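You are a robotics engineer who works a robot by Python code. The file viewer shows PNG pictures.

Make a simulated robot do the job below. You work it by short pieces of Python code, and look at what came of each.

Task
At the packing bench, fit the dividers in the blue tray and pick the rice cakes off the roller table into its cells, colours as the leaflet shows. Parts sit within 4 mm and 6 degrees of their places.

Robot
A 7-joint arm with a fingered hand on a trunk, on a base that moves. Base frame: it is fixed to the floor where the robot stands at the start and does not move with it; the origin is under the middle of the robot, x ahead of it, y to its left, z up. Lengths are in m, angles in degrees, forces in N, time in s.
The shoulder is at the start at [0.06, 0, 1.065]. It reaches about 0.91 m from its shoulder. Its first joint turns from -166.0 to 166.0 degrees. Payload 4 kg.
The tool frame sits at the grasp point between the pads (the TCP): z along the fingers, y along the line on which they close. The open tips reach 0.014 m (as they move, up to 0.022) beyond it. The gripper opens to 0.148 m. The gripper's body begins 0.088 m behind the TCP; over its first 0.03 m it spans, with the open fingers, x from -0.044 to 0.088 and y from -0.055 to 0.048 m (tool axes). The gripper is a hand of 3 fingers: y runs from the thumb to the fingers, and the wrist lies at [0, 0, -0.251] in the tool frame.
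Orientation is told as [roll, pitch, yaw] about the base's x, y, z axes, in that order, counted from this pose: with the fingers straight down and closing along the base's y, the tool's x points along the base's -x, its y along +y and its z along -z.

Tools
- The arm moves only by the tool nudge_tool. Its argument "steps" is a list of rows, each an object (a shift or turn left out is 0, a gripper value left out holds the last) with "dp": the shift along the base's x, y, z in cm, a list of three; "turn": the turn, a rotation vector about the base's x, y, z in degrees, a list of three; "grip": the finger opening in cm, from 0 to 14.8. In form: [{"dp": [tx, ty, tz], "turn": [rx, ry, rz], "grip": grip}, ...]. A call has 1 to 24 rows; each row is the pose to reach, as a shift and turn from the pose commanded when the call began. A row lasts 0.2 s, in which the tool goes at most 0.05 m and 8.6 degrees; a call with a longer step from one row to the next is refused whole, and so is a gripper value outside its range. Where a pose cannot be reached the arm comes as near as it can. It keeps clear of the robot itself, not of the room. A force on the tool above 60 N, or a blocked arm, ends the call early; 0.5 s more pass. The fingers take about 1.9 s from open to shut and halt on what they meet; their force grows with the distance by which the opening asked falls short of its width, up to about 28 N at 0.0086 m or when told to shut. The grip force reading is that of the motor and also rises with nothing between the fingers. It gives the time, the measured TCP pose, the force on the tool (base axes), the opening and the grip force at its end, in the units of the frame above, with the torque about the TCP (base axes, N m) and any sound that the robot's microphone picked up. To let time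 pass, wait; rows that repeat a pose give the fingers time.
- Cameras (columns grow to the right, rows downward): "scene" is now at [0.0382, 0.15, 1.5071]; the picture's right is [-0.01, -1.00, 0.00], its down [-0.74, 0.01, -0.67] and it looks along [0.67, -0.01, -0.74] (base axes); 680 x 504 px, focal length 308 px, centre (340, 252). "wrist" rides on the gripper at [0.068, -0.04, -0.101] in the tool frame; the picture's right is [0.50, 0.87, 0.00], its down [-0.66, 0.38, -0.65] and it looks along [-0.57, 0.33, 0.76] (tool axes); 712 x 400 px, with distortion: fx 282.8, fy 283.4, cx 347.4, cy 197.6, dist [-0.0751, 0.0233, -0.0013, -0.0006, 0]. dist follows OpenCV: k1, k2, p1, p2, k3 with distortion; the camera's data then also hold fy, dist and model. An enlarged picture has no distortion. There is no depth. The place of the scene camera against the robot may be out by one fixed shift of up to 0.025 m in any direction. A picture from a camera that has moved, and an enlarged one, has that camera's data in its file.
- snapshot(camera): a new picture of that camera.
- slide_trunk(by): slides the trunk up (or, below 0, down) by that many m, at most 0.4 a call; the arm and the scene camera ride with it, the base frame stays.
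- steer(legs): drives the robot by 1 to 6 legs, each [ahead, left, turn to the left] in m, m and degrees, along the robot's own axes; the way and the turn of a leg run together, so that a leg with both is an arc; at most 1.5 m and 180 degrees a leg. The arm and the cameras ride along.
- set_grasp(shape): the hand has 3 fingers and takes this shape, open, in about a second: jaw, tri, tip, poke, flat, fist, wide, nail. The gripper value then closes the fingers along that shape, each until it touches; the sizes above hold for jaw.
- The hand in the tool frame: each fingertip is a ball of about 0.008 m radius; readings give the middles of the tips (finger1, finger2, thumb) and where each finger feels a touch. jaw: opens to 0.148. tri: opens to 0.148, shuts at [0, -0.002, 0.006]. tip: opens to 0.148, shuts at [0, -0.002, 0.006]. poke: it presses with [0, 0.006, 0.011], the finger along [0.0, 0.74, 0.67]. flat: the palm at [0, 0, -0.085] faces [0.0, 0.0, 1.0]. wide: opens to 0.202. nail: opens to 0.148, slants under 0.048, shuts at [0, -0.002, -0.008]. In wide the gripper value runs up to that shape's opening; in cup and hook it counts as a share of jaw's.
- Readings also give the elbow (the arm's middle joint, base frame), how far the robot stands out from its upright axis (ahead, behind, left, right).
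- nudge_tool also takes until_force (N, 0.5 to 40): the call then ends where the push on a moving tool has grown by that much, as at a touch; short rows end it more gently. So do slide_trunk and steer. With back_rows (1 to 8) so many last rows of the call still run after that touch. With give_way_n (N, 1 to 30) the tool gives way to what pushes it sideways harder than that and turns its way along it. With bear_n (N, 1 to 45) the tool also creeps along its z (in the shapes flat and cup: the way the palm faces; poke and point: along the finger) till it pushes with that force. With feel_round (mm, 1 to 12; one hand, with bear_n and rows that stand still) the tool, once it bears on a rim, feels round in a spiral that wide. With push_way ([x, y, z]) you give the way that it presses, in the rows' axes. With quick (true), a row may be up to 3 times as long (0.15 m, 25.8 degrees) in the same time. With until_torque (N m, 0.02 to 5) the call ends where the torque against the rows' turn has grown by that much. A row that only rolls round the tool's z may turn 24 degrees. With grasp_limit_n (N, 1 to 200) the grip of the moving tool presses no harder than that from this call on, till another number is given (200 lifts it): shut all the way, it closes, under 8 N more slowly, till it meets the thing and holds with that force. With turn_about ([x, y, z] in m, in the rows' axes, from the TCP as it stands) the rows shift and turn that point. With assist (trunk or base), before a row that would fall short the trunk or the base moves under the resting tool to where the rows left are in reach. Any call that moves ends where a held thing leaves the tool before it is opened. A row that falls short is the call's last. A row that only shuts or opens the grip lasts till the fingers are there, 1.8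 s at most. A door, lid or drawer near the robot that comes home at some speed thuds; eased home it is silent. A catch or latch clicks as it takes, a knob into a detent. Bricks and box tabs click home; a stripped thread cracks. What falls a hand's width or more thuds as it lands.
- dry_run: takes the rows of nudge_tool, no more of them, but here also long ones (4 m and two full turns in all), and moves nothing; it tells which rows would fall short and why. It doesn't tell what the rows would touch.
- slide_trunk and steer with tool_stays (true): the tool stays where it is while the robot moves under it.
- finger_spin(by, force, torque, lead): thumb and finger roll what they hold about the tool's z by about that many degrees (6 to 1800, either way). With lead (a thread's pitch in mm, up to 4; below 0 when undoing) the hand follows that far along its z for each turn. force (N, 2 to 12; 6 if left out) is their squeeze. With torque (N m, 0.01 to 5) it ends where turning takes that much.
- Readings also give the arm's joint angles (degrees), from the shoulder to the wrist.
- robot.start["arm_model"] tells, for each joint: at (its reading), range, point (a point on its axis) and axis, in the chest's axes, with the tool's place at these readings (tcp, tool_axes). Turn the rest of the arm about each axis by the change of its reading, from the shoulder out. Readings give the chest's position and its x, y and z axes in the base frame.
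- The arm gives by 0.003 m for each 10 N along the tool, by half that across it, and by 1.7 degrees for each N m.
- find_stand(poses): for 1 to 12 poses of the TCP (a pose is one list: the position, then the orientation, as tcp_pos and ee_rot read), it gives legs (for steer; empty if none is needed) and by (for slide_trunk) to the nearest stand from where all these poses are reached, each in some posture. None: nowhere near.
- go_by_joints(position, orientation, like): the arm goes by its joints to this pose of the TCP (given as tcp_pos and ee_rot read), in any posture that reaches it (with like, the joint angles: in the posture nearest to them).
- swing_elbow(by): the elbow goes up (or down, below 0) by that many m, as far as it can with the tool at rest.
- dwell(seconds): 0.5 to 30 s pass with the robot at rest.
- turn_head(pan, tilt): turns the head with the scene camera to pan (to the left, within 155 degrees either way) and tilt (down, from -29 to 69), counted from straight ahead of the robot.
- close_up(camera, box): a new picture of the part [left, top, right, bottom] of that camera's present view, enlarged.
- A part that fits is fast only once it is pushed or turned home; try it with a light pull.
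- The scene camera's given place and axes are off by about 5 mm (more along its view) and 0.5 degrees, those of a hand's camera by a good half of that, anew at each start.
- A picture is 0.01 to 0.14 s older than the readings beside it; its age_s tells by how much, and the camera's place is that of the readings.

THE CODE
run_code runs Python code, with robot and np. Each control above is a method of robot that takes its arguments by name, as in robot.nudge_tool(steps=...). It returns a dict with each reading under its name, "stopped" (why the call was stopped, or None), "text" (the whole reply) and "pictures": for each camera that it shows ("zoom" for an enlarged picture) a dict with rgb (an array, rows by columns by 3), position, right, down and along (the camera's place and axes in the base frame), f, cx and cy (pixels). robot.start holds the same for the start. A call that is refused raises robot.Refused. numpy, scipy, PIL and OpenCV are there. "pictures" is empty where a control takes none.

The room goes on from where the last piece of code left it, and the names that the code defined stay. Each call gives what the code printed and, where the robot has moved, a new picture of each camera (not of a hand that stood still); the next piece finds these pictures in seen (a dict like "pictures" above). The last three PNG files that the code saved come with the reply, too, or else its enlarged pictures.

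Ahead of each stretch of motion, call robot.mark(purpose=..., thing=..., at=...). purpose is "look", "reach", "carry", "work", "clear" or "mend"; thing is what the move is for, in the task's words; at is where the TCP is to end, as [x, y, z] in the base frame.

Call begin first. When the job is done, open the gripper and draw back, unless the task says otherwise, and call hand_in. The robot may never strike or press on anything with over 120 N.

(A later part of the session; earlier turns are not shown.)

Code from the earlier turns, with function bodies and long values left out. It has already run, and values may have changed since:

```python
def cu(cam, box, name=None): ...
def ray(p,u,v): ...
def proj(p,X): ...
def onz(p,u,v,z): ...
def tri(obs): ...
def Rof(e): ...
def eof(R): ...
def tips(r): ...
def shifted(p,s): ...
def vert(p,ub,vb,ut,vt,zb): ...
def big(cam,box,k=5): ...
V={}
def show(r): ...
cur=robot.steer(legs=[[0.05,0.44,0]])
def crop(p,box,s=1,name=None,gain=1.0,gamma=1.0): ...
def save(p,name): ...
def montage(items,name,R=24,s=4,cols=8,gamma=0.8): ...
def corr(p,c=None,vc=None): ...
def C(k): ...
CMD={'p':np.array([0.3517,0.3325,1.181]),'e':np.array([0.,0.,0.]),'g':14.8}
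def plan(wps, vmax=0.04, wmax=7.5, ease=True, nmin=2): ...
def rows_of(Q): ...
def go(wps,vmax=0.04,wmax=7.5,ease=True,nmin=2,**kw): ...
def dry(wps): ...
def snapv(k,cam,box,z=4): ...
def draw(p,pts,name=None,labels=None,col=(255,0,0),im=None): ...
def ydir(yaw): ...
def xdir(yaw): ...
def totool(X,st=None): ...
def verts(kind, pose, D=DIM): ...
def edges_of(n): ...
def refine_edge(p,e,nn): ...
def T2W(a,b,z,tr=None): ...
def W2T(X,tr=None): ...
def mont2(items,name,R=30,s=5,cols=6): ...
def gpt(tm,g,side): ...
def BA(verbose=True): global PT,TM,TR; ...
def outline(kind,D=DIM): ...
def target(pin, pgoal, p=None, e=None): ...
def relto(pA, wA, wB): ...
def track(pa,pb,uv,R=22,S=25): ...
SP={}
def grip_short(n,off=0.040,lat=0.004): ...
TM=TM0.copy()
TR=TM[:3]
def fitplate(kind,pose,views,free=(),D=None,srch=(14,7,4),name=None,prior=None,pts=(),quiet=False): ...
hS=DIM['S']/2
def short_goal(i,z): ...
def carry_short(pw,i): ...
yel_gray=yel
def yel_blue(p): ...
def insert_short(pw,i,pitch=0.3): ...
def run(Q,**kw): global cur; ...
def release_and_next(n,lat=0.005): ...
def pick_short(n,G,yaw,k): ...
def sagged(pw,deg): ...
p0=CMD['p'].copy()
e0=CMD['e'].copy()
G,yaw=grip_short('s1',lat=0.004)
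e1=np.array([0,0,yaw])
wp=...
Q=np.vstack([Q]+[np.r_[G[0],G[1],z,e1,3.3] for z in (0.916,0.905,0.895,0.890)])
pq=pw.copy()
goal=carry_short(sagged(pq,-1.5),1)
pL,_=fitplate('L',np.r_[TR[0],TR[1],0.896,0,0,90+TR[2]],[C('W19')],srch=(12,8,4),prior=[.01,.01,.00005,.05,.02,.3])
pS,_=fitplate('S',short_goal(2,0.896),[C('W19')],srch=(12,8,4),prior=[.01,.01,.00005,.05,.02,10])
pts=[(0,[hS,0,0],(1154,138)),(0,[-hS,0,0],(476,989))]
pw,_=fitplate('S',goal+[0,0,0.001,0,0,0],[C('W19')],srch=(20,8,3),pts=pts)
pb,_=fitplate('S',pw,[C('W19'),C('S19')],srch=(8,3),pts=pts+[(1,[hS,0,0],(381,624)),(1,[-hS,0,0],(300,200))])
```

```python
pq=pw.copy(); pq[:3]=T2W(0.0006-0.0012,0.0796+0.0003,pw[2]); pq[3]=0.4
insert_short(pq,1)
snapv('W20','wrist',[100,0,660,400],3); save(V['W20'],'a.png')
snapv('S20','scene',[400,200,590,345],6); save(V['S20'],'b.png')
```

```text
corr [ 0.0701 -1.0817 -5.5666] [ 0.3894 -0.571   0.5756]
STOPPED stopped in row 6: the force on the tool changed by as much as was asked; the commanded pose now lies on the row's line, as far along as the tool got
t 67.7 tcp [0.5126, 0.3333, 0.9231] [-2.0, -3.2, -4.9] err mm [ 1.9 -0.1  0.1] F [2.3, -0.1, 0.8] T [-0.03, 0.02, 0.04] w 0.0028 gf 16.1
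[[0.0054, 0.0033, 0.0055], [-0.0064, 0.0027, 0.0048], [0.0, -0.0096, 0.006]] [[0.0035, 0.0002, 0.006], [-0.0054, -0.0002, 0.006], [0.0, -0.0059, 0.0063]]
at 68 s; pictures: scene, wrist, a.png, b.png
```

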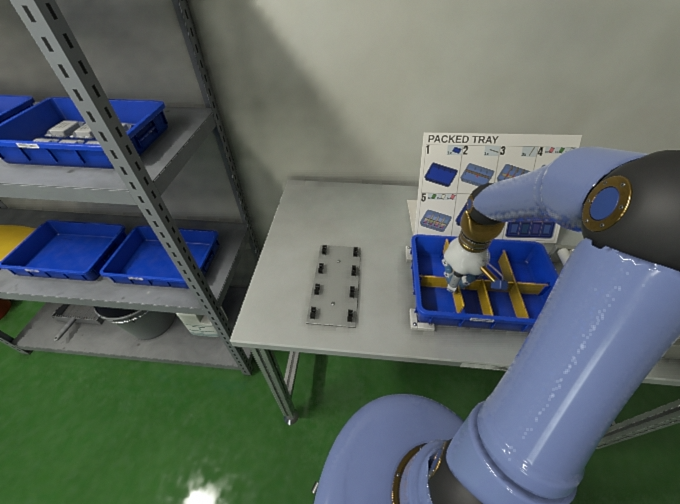

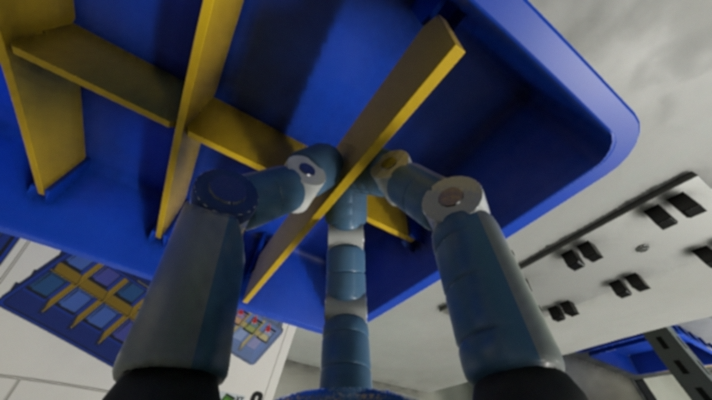

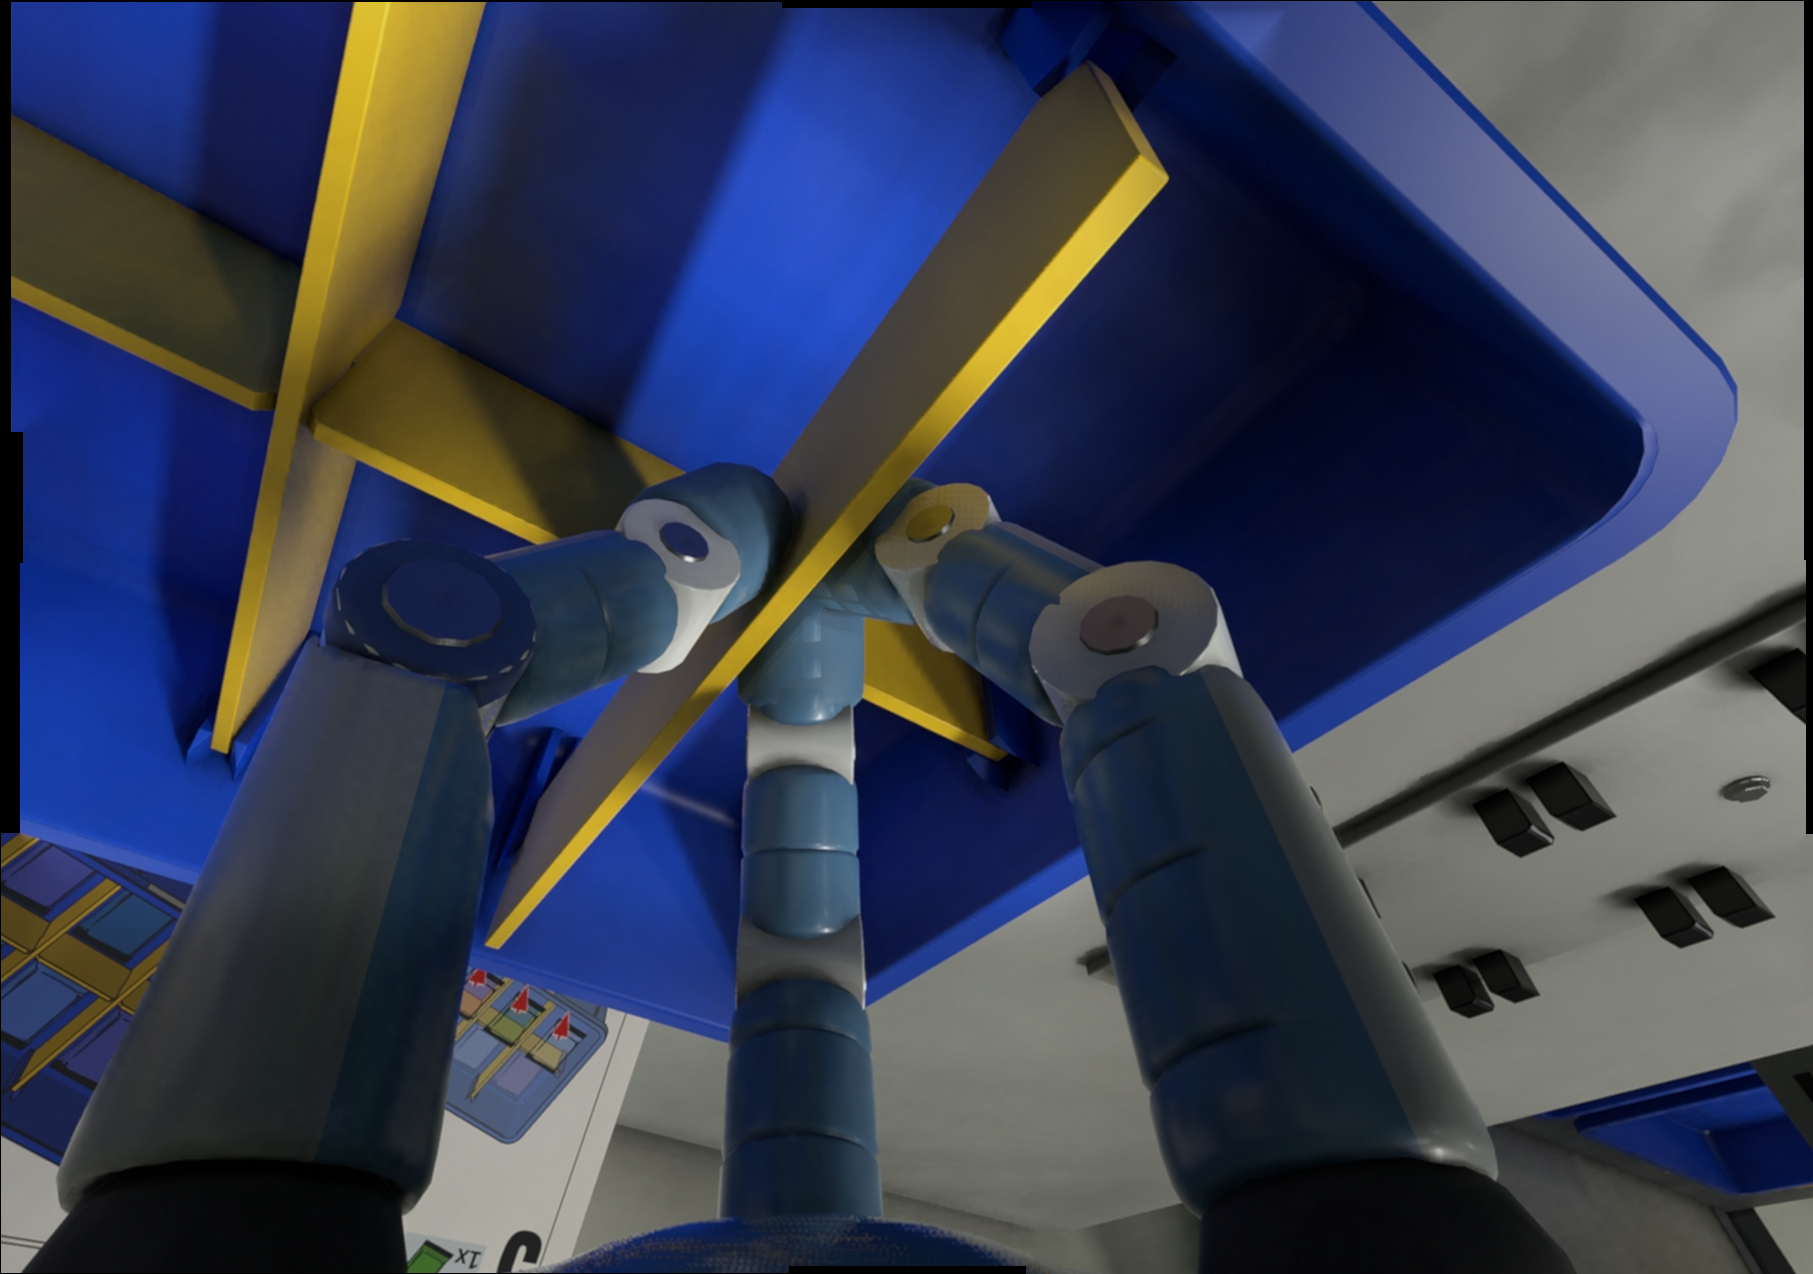

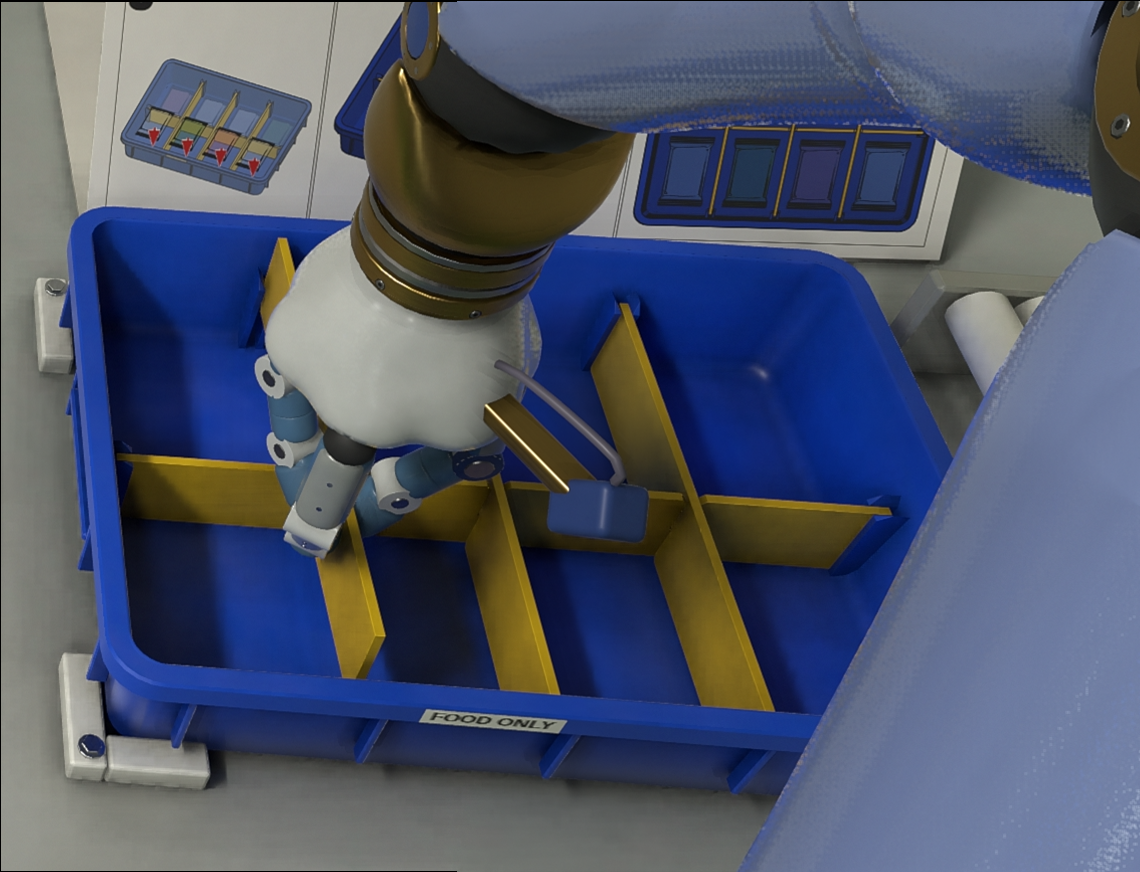

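```python
pts=[(0,[hS,0,0],(1154,166)),(0,[-hS,0,0],(494,947))]
pw,_=fitplate('S',goal+[0,0,-0.018,0,-4,0],[C('W20')],srch=(25,12,6,3),pts=pts); print(totool(pw[:3]),W2T(pw[:3]))
pb,_=fitplate('S',pw,[C('W20'),C('S20')],srch=(8,3),pts=pts+[(1,[hS,0,0],(379,636)),(1,[-hS,0,0],(282,238))]); print(totool(pb[:3]),W2T(pb[:3]))
vv=verts('S',pw); n=len(vv)//2
for i in range(n): print(outline('S')[i],W2T((vv[i]+vv[n+i])/2))
pL,_=fitplate('L',np.r_[TR[0],TR[1],0.896,0,0,90+TR[2]],[C('W20')],srch=(12,8,4),prior=[.01,.01,.00005,.05,.02,.3]); print(W2T(pL[:3]))
pS,_=fitplate('S',short_goal(2,0.896),[C('W20')],srch=(12,8,4),prior=[.01,.01,.00005,.05,.02,10]); print(W2T(pS[:3]))
z=snapv('Wz','wrist',[390,0,500,75],6); q=crop(corr(z),[0,0,2000,2000],1.5,None,gain=2.2,gamma=0.7); draw(q,np.array([gpt(TM,'N1',1),gpt(TM,'N1',-1)]),'a.png',col=(255,255,0));
```

```text
fit [  0.5529   0.3261   0.9286   0.0844  -3.9156 174.384 ] n [113] med 0.29 p90 1.78
[[-0.041  -0.0038 -0.0031]] [0.0038 0.0784 0.9286]
fit [  0.5529   0.3262   0.9283   0.1968  -3.8264 174.3094] n [110, 117] med 0.4 p90 2.12
[[-0.041  -0.0038 -0.0028]] [0.0038 0.0784 0.9283]
[-0.1105  0.    ] [0.1135 0.0794 0.9211]
[0.1105 0.    ] [-0.1059  0.0774  0.9361]
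[ 0.1105 -0.0313] [-0.1081  0.0773  0.9048]
[ 0.104  -0.0393] [-0.1017  0.0774  0.8958]
[ 0.0055 -0.0393] [-0.0024  0.0783  0.889 ]
[ 0.0025 -0.0363] [-0.0012  0.0783  0.8901]
[ 0.0025 -0.0197] [0.0001 0.0783 0.9089]
[-0.0025 -0.0197] [0.0048 0.0784 0.9085]
[-0.0025 -0.0363] [0.0035 0.0783 0.8897]
[-0.0055 -0.0393] [0.0046 0.0783 0.8886]
[-0.104  -0.0393] [0.1038 0.0792 0.8818]
[-0.1105 -0.0313] [0.1114 0.0793 0.8898]
fit [ 0.5414  0.2475  0.896   0.0145  0.0141 83.734 ] n [94] med 0.17 p90 0.7
[ 0.0007 -0.001   0.896 ]
fit [  0.541    0.2484   0.896   -0.0241  -0.0017 173.7946] n [123] med 0.21 p90 3.83
[ 0.0003 -0.0002  0.896 ]
at 68 s; pictures: a.png
```

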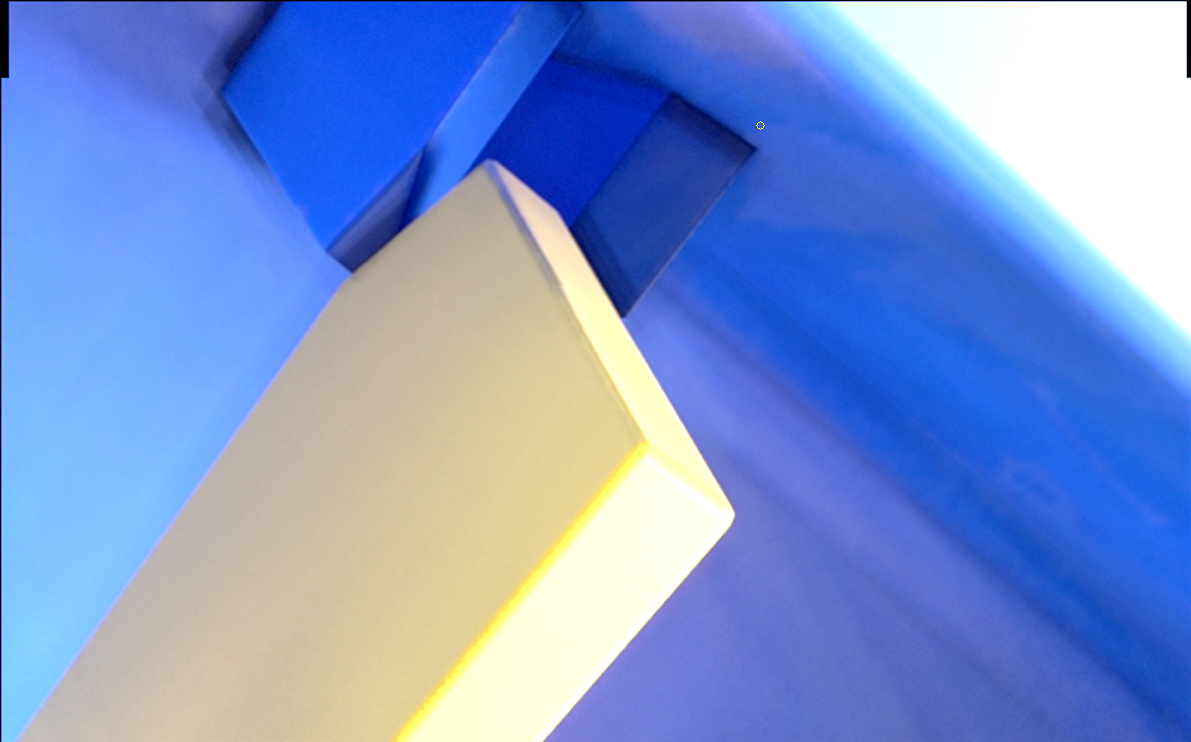

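```python
goal=np.r_[T2W(0.0004,0.0792,0.9415),0,0.2,173.8]
P,E=target(pw,goal,p=np.array(cur['tcp_pos'])*0.8+CMD['p']*0.2); print((P-CMD['p'])*1000,E-CMD['e'])
robot.mark(purpose='mend',thing='short divider',at=P.tolist())
go([(P,E,0)],vmax=0.004,wmax=1.5,ease=False)
snapv('W21','wrist',[100,0,660,400],3); save(V['W21'],'a.png')
pw,_=fitplate('S',goal,[C('W21')],srch=(25,12,6,3)); print(totool(pw[:3]),W2T(pw[:3]),proj(C('W21'),verts('S',pw)[[0,1]]))
vv=verts('S',pw); n=len(vv)//2
for i in (3,4,9,10): print(outline('S')[i],W2T((vv[i]+vv[n+i])/2))
pL,_=fitplate('L',np.r_[TR[0],TR[1],0.896,0,0,90+TR[2]],[C('W21')],srch=(12,8,4),prior=[.01,.01,.00005,.05,.02,.3]); print(W2T(pL[:3]))
pS,_=fitplate('S',short_goal(2,0.896),[C('W21')],srch=(12,8,4),prior=[.01,.01,.00005,.05,.02,10]); print(W2T(pS[:3]))
z=snapv('Wz','wrist',[390,0,500,75],6); q=crop(corr(z),[0,0,2000,2000],1.5,None,gain=2.2,gamma=0.7); draw(q,np.array([gpt(TM,'N1',1),gpt(TM,'N1',-1)]),'b.png',col=(255,255,0));
```

```text
[-1.1801  1.4923 10.0475] [ 0.0431 -4.1162 -0.5906]
t 68.5 tcp [0.5085, 0.3359, 0.9334] [-2.2, -7.3, -5.7] err mm [-1.   1.   0.3] F [-0.1, -0.2, 0.3] T [0.0, 0.03, 0.01] w 0.0028 gf 16.0
fit [  0.5465   0.3282   0.9463   0.3867   4.0853 173.0436] n [147] med 0.21 p90 0.76
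[[-0.04   -0.0042 -0.0078]] [-0.0028  0.0797  0.9463] [[ 485.4397  983.7627]
 [1169.3587  160.844 ]]
[ 0.104  -0.0393] [-0.1026  0.0809  0.8992]
[ 0.0055 -0.0393] [-0.0034  0.0795  0.9063]
[-0.0055 -0.0393] [0.0036 0.0794 0.9068]
[-0.104  -0.0393] [0.1028 0.078  0.9139]
fit [ 0.5402  0.249   0.8966  0.2175 -0.0018 83.6767] n [109] med 0.25 p90 0.79
[-0.0006  0.0004  0.8966]
fit [  0.5415   0.2487   0.896   -0.2074   0.0001 173.7267] n [108] med 0.23 p90 4.17
[0.0007 0.0002 0.896 ]
at 69 s; pictures: scene, wrist, a.png, b.png
```

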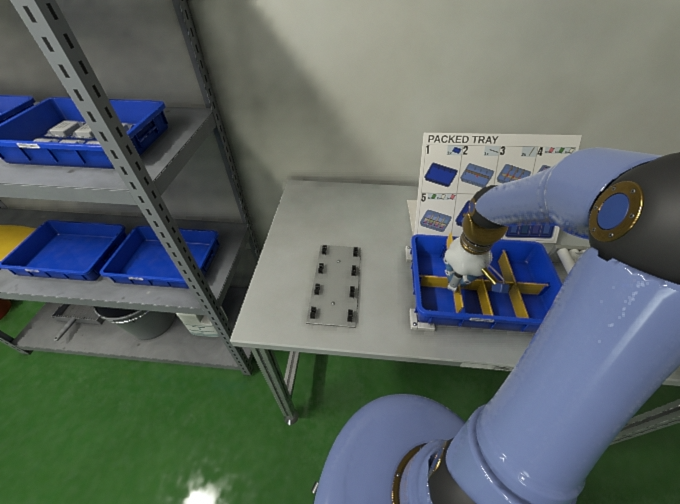

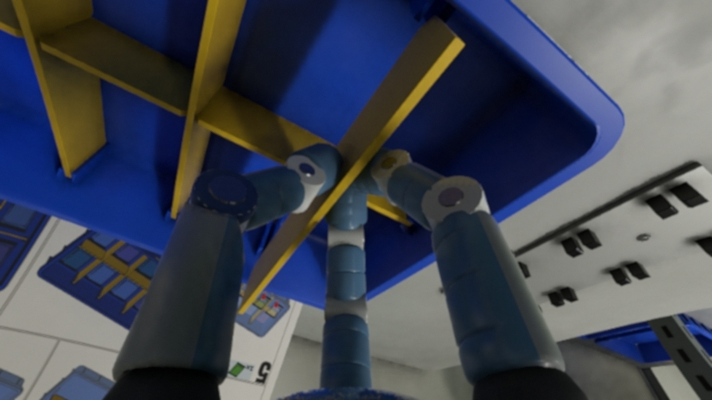

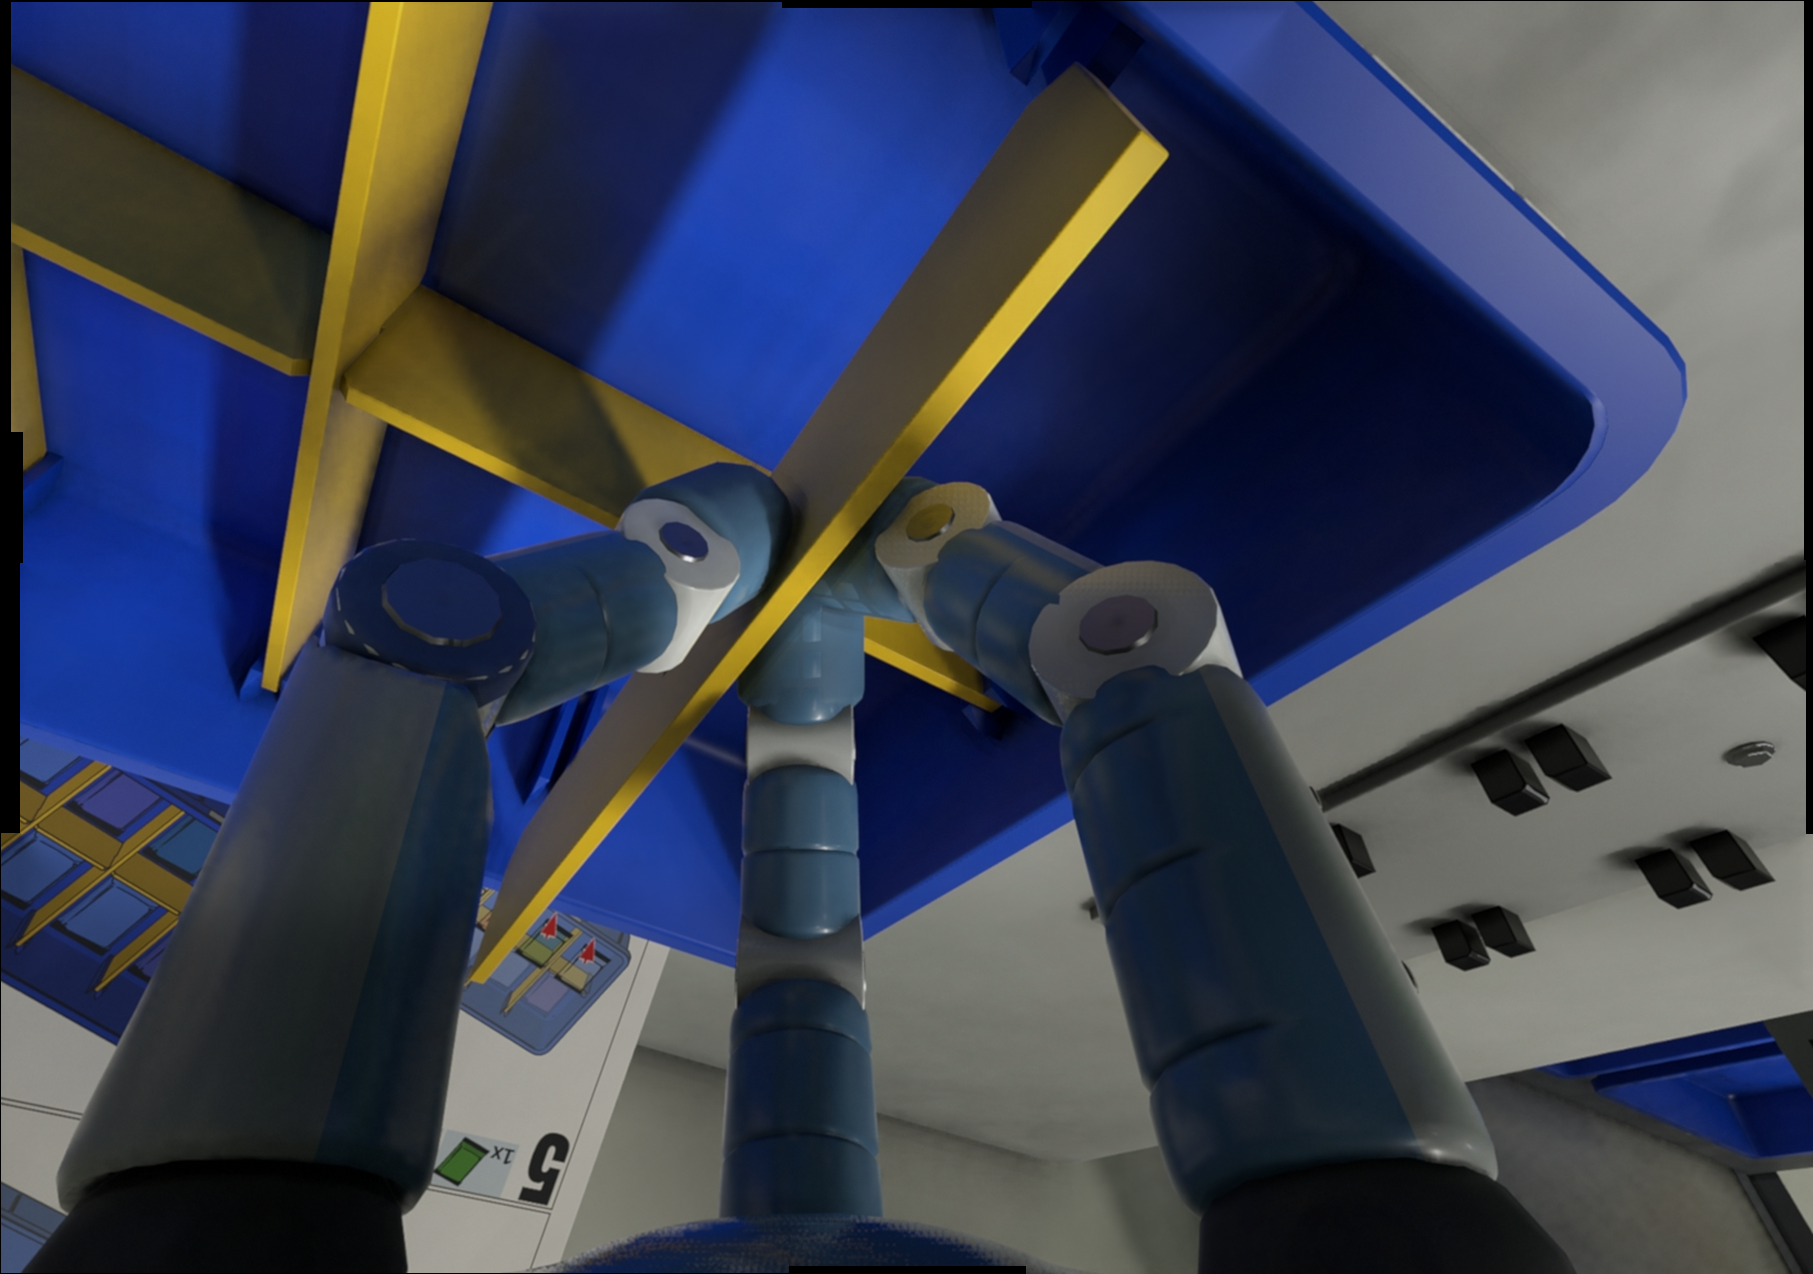

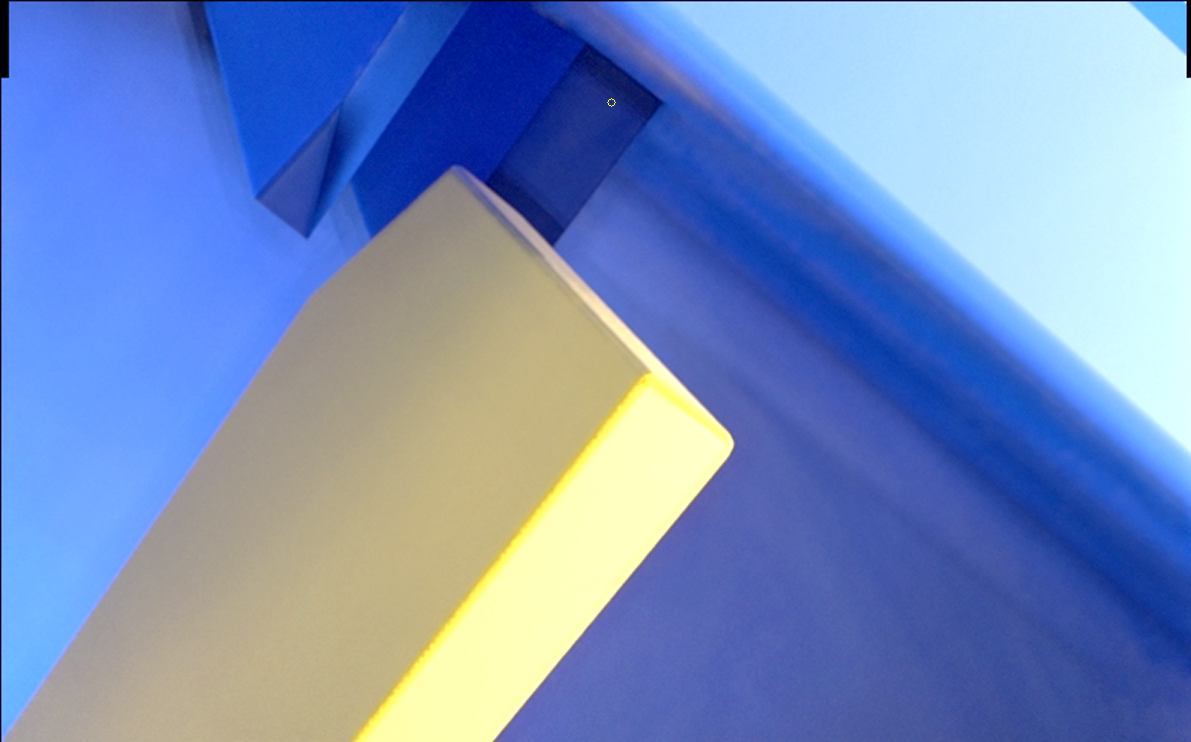

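```python
print('N1+',W2T(onz(q,663,103,TM[7])),W2T(gpt(TM,'N1',1)))
w=C('W21')
print('F1-',W2T(onz(w,526,805,TM[7])),W2T(gpt(TM,'F1',-1)))
print('F2-',W2T(onz(w,241,700,TM[7])),W2T(gpt(TM,'F2',-1)))
print('GL',W2T(onz(w,1000,738,TM[7])),W2T(gpt(TM,'GL',1)))
print('zoom near top',W2T(onz(q,692,408,0.9384)),'mosaic',W2T(onz(w,1155,142,0.9384)))
print(V['Wz']['position'],V['W21']['position'],V['Wz']['along'],V['W21']['along'])
mont2([('F1',V['W21'],535,800),('F2',V['W21'],255,700),('GL',V['W21'],1000,720)],'a.png',R=40,s=5,cols=3)
```

```text
N1+ [-0.1159  0.0864  0.8995] [-0.1149  0.0846  0.8995]
F1- [0.1167 0.0757 0.8995] [0.1149 0.0737 0.8995]
F2- [ 0.1152 -0.0049  0.8995] [ 0.1149 -0.0055  0.8995]
GL [0.0058 0.1644 0.8995] [0.0055 0.1624 0.8995]
zoom near top [-0.1128  0.0813  0.9384] mosaic [-0.1129  0.0813  0.9384]
[0.4235 0.3089 1.0281] [0.4235 0.3089 1.0281] [ 0.6857  0.2306 -0.6905] [ 0.6857  0.2306 -0.6905]
at 69 s; pictures: a.png
```

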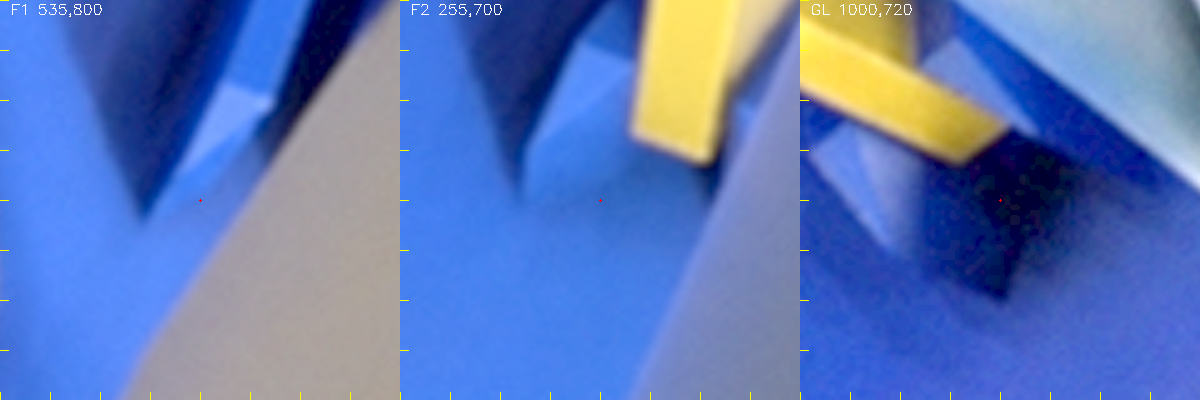

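```python
goal=np.r_[T2W(-0.0003,0.0805,0.9385),0,0.2,173.7]
P,E=target(pw,goal); P[:2]+=0.3*(np.array(cur['tcp_pos'])-CMD['p'])[:2]; print((P-CMD['p'])*1000,E-CMD['e'])
robot.mark(purpose='mend',thing='short divider',at=P.tolist())
go([(P,E,0)],vmax=0.004,wmax=1.5,ease=False)
snapv('W22','wrist',[100,0,660,400],3); save(V['W22'],'a.png')
pw,_=fitplate('S',goal,[C('W22')],srch=(25,12,6,3)); print(totool(pw[:3]),W2T(pw[:3]),proj(C('W22'),verts('S',pw)[[0,1]]))
vv=verts('S',pw); n=len(vv)//2
for i in (3,4,9,10): print(outline('S')[i],W2T((vv[i]+vv[n+i])/2))
pL,_=fitplate('L',np.r_[TR[0],TR[1],0.896,0,0,90+TR[2]],[C('W22')],srch=(12,8,4),prior=[.01,.01,.00005,.05,.02,.3]); print(W2T(pL[:3]))
pS,_=fitplate('S',short_goal(2,0.896),[C('W22')],srch=(12,8,4),prior=[.01,.01,.00005,.05,.02,10]); print(W2T(pS[:3]))
z=snapv('Wz','wrist',[390,0,500,75],6); q=crop(corr(z),[0,0,2000,2000],1.5,None,gain=2.2,gamma=0.7); draw(q,np.array([gpt(TM,'N1',1),gpt(TM,'N1',-1)]),'b.png',col=(255,255,0));
```

```text
[ 1.3496  0.5539 -5.2278] [0.4774 3.8754 0.6273]
t 69.6 tcp [0.5088, 0.3351, 0.9278] [-1.8, -3.5, -5.1] err mm [-2.  -0.3 -0. ] F [0.0, 0.8, 0.1] T [-0.02, 0.04, -0.06] w 0.0028 gf 15.7
fit [  0.5488   0.3268   0.9401  -0.7665   0.003  173.8491] n [118] med 0.18 p90 0.76
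[[-0.0413 -0.005  -0.0096]] [-0.0003  0.0786  0.9401] [[ 475.0029  996.4811]
 [1169.0514  161.8262]]
[ 0.104  -0.0393] [-0.1033  0.0791  0.9002]
[ 0.0055 -0.0393] [-0.0038  0.0791  0.9002]
[-0.0055 -0.0393] [0.0031 0.0791 0.9002]
[-0.104  -0.0393] [0.1027 0.0791 0.9002]
fit [ 0.54    0.2475  0.896   0.0314  0.0061 83.806 ] n [98] med 0.17 p90 0.54
[-0.0006 -0.0011  0.896 ]
fit [  0.5393   0.2489   0.896    0.005   -0.0027 173.8349] n [124] med 0.18 p90 3.49
[-0.0015  0.0001  0.896 ]
at 70 s; pictures: scene, wrist, a.png, b.png
```

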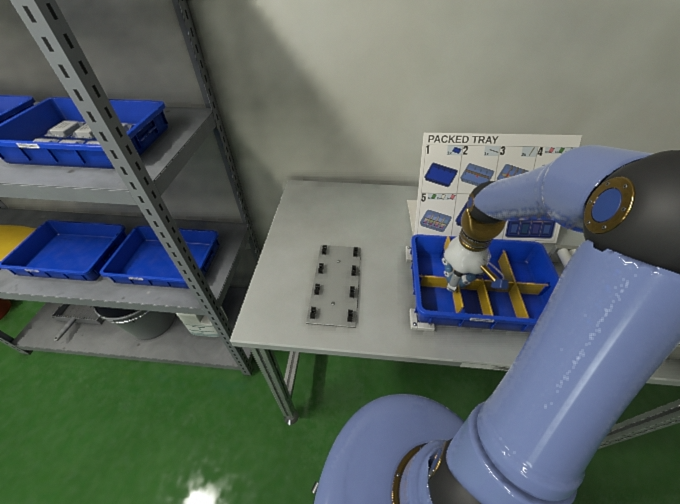

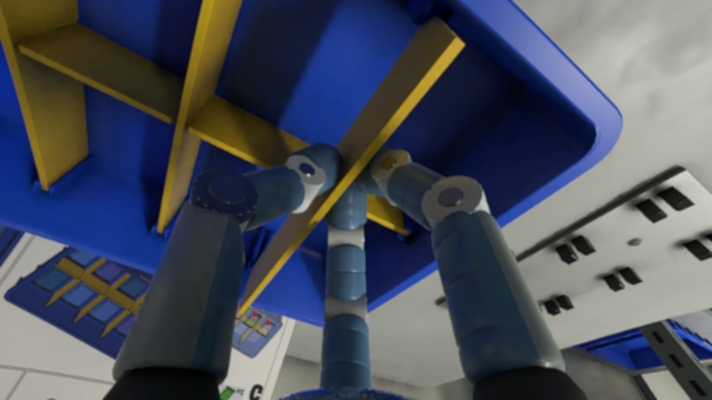

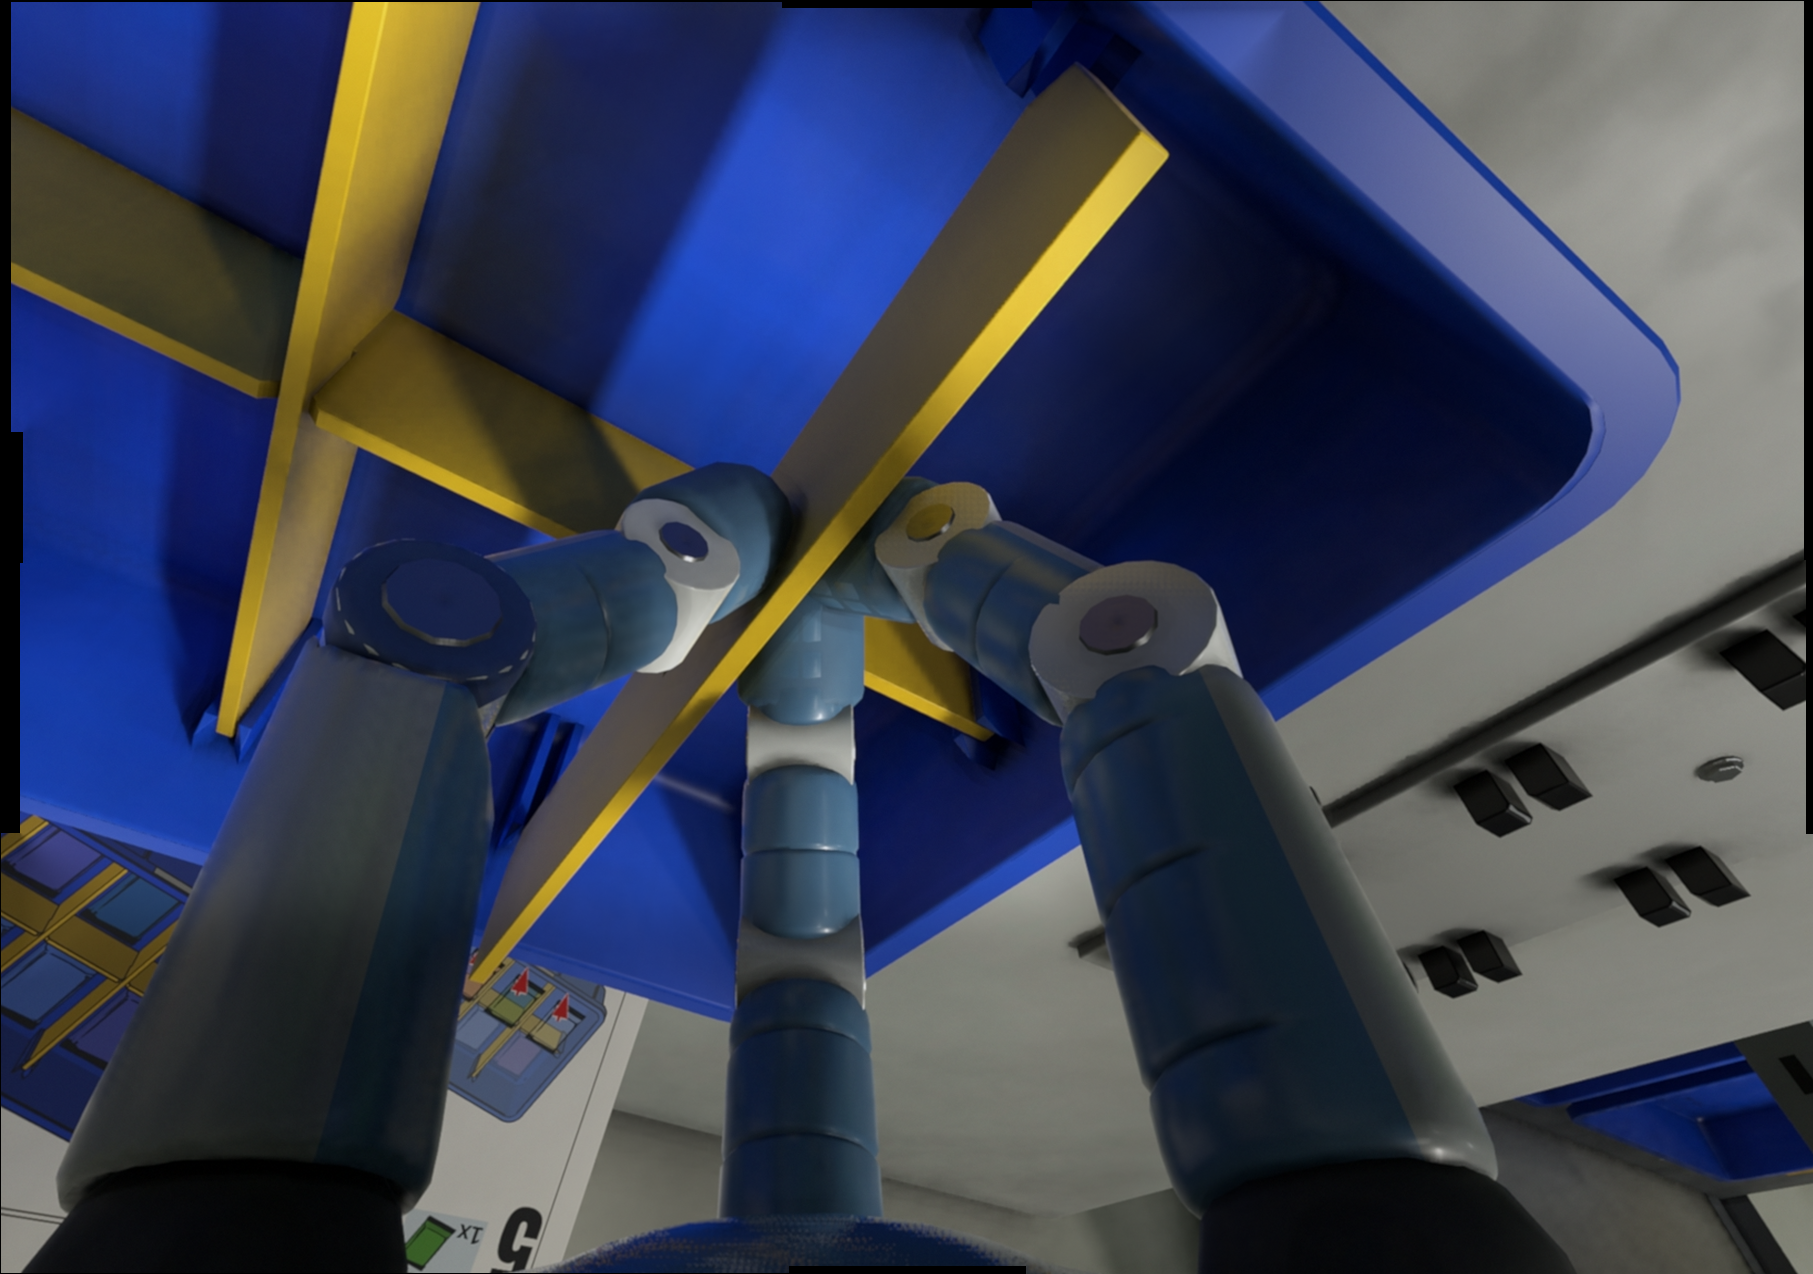

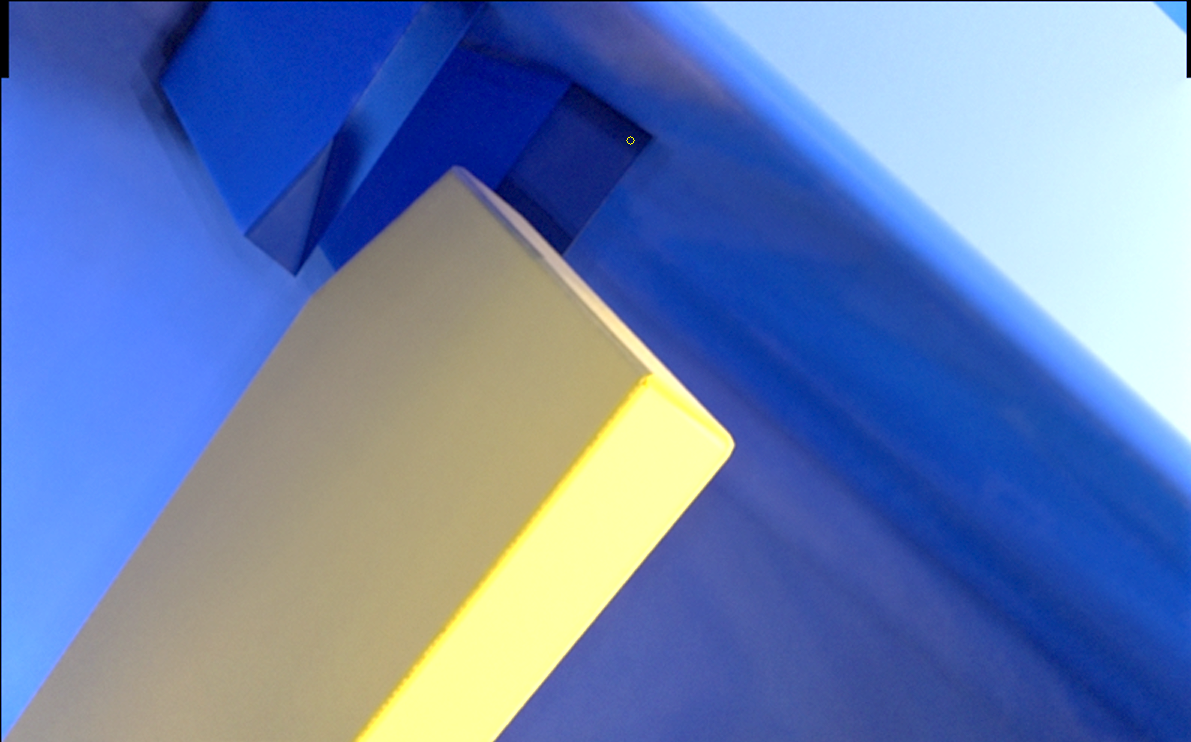

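```python
pts=[(0,[hS,0,0],(1155,142.5)),(0,[-hS,0,0],(477.5,982))]
pw,_=fitplate('S',goal,[C('W22')],srch=(20,6,3),pts=pts); print(totool(pw[:3]),W2T(pw[:3]))
vv=verts('S',pw); n=len(vv)//2
ends=[W2T((vv[i]+vv[n+i])/2) for i in (3,10)]; print(ends)
gN=W2T(onz(q,653,136,TM[7]))[1]-TM[6]; gF=W2T(onz(C('W22'),499,846,TM[7]))[1]+TM[6]; print(gN,gF)
mont2([('F1',V['W22'],499,846)],'a.png',R=40,s=5,cols=1)
```

```text
fit [  0.5491   0.3283   0.9365   0.1158  -0.1036 173.9111] n [114] med 0.28 p90 0.83
[[-0.0412 -0.0034 -0.0061]] [-0.0002  0.0801  0.9365]
[array([-0.1033,  0.0799,  0.8968]), array([0.1027, 0.0801, 0.8964])]
0.07985130848236821 0.07945022372261812
at 70 s; pictures: a.png
```

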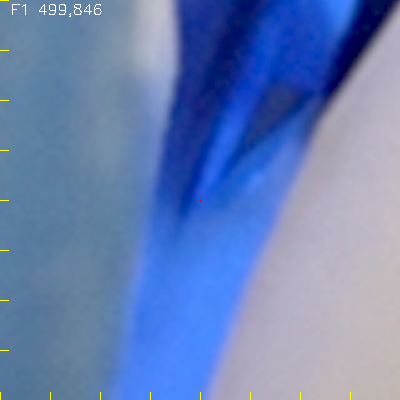

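```python
P=CMD['p'].copy(); E=CMD['e'].copy(); P[0]-=0.0005
robot.mark(purpose='carry',thing='short divider',at=(P+[0,0,-0.041]).tolist())
run([np.r_[P+[0,0,-d],E,0] for d in (0.003,0.007,0.012,0.02,0.028,0.035,0.039,0.042,0.0445)],until_force=4.0); print(cur['fingertips'],cur.get('touch'))
snapv('W23','wrist',[100,0,660,400],3); save(V['W23'],'a.png')
snapv('S23','scene',[400,200,590,345],6); save(V['S23'],'b.png')
```

```text
STOPPED stopped in row 9: the force on the tool changed by as much as was asked; the commanded pose now lies on the row's line, as far along as the tool got
t 72.3 tcp [0.5088, 0.3353, 0.8863] [-1.8, -3.5, -5.1] err mm [-1.5 -0.1  0. ] F [-0.6, -0.6, 1.3] T [0.0, 0.02, 0.03] w 0.003 gf 16.0
[[0.0054, 0.0033, 0.0055], [-0.0064, 0.0027, 0.0048], [0.0001, -0.0106, 0.0067]] [[0.0032, 0.0003, 0.006], [-0.0054, -0.0002, 0.0063], [0.0004, -0.0068, 0.0058]]
at 72 s; pictures: scene, wrist, a.png, b.png
```

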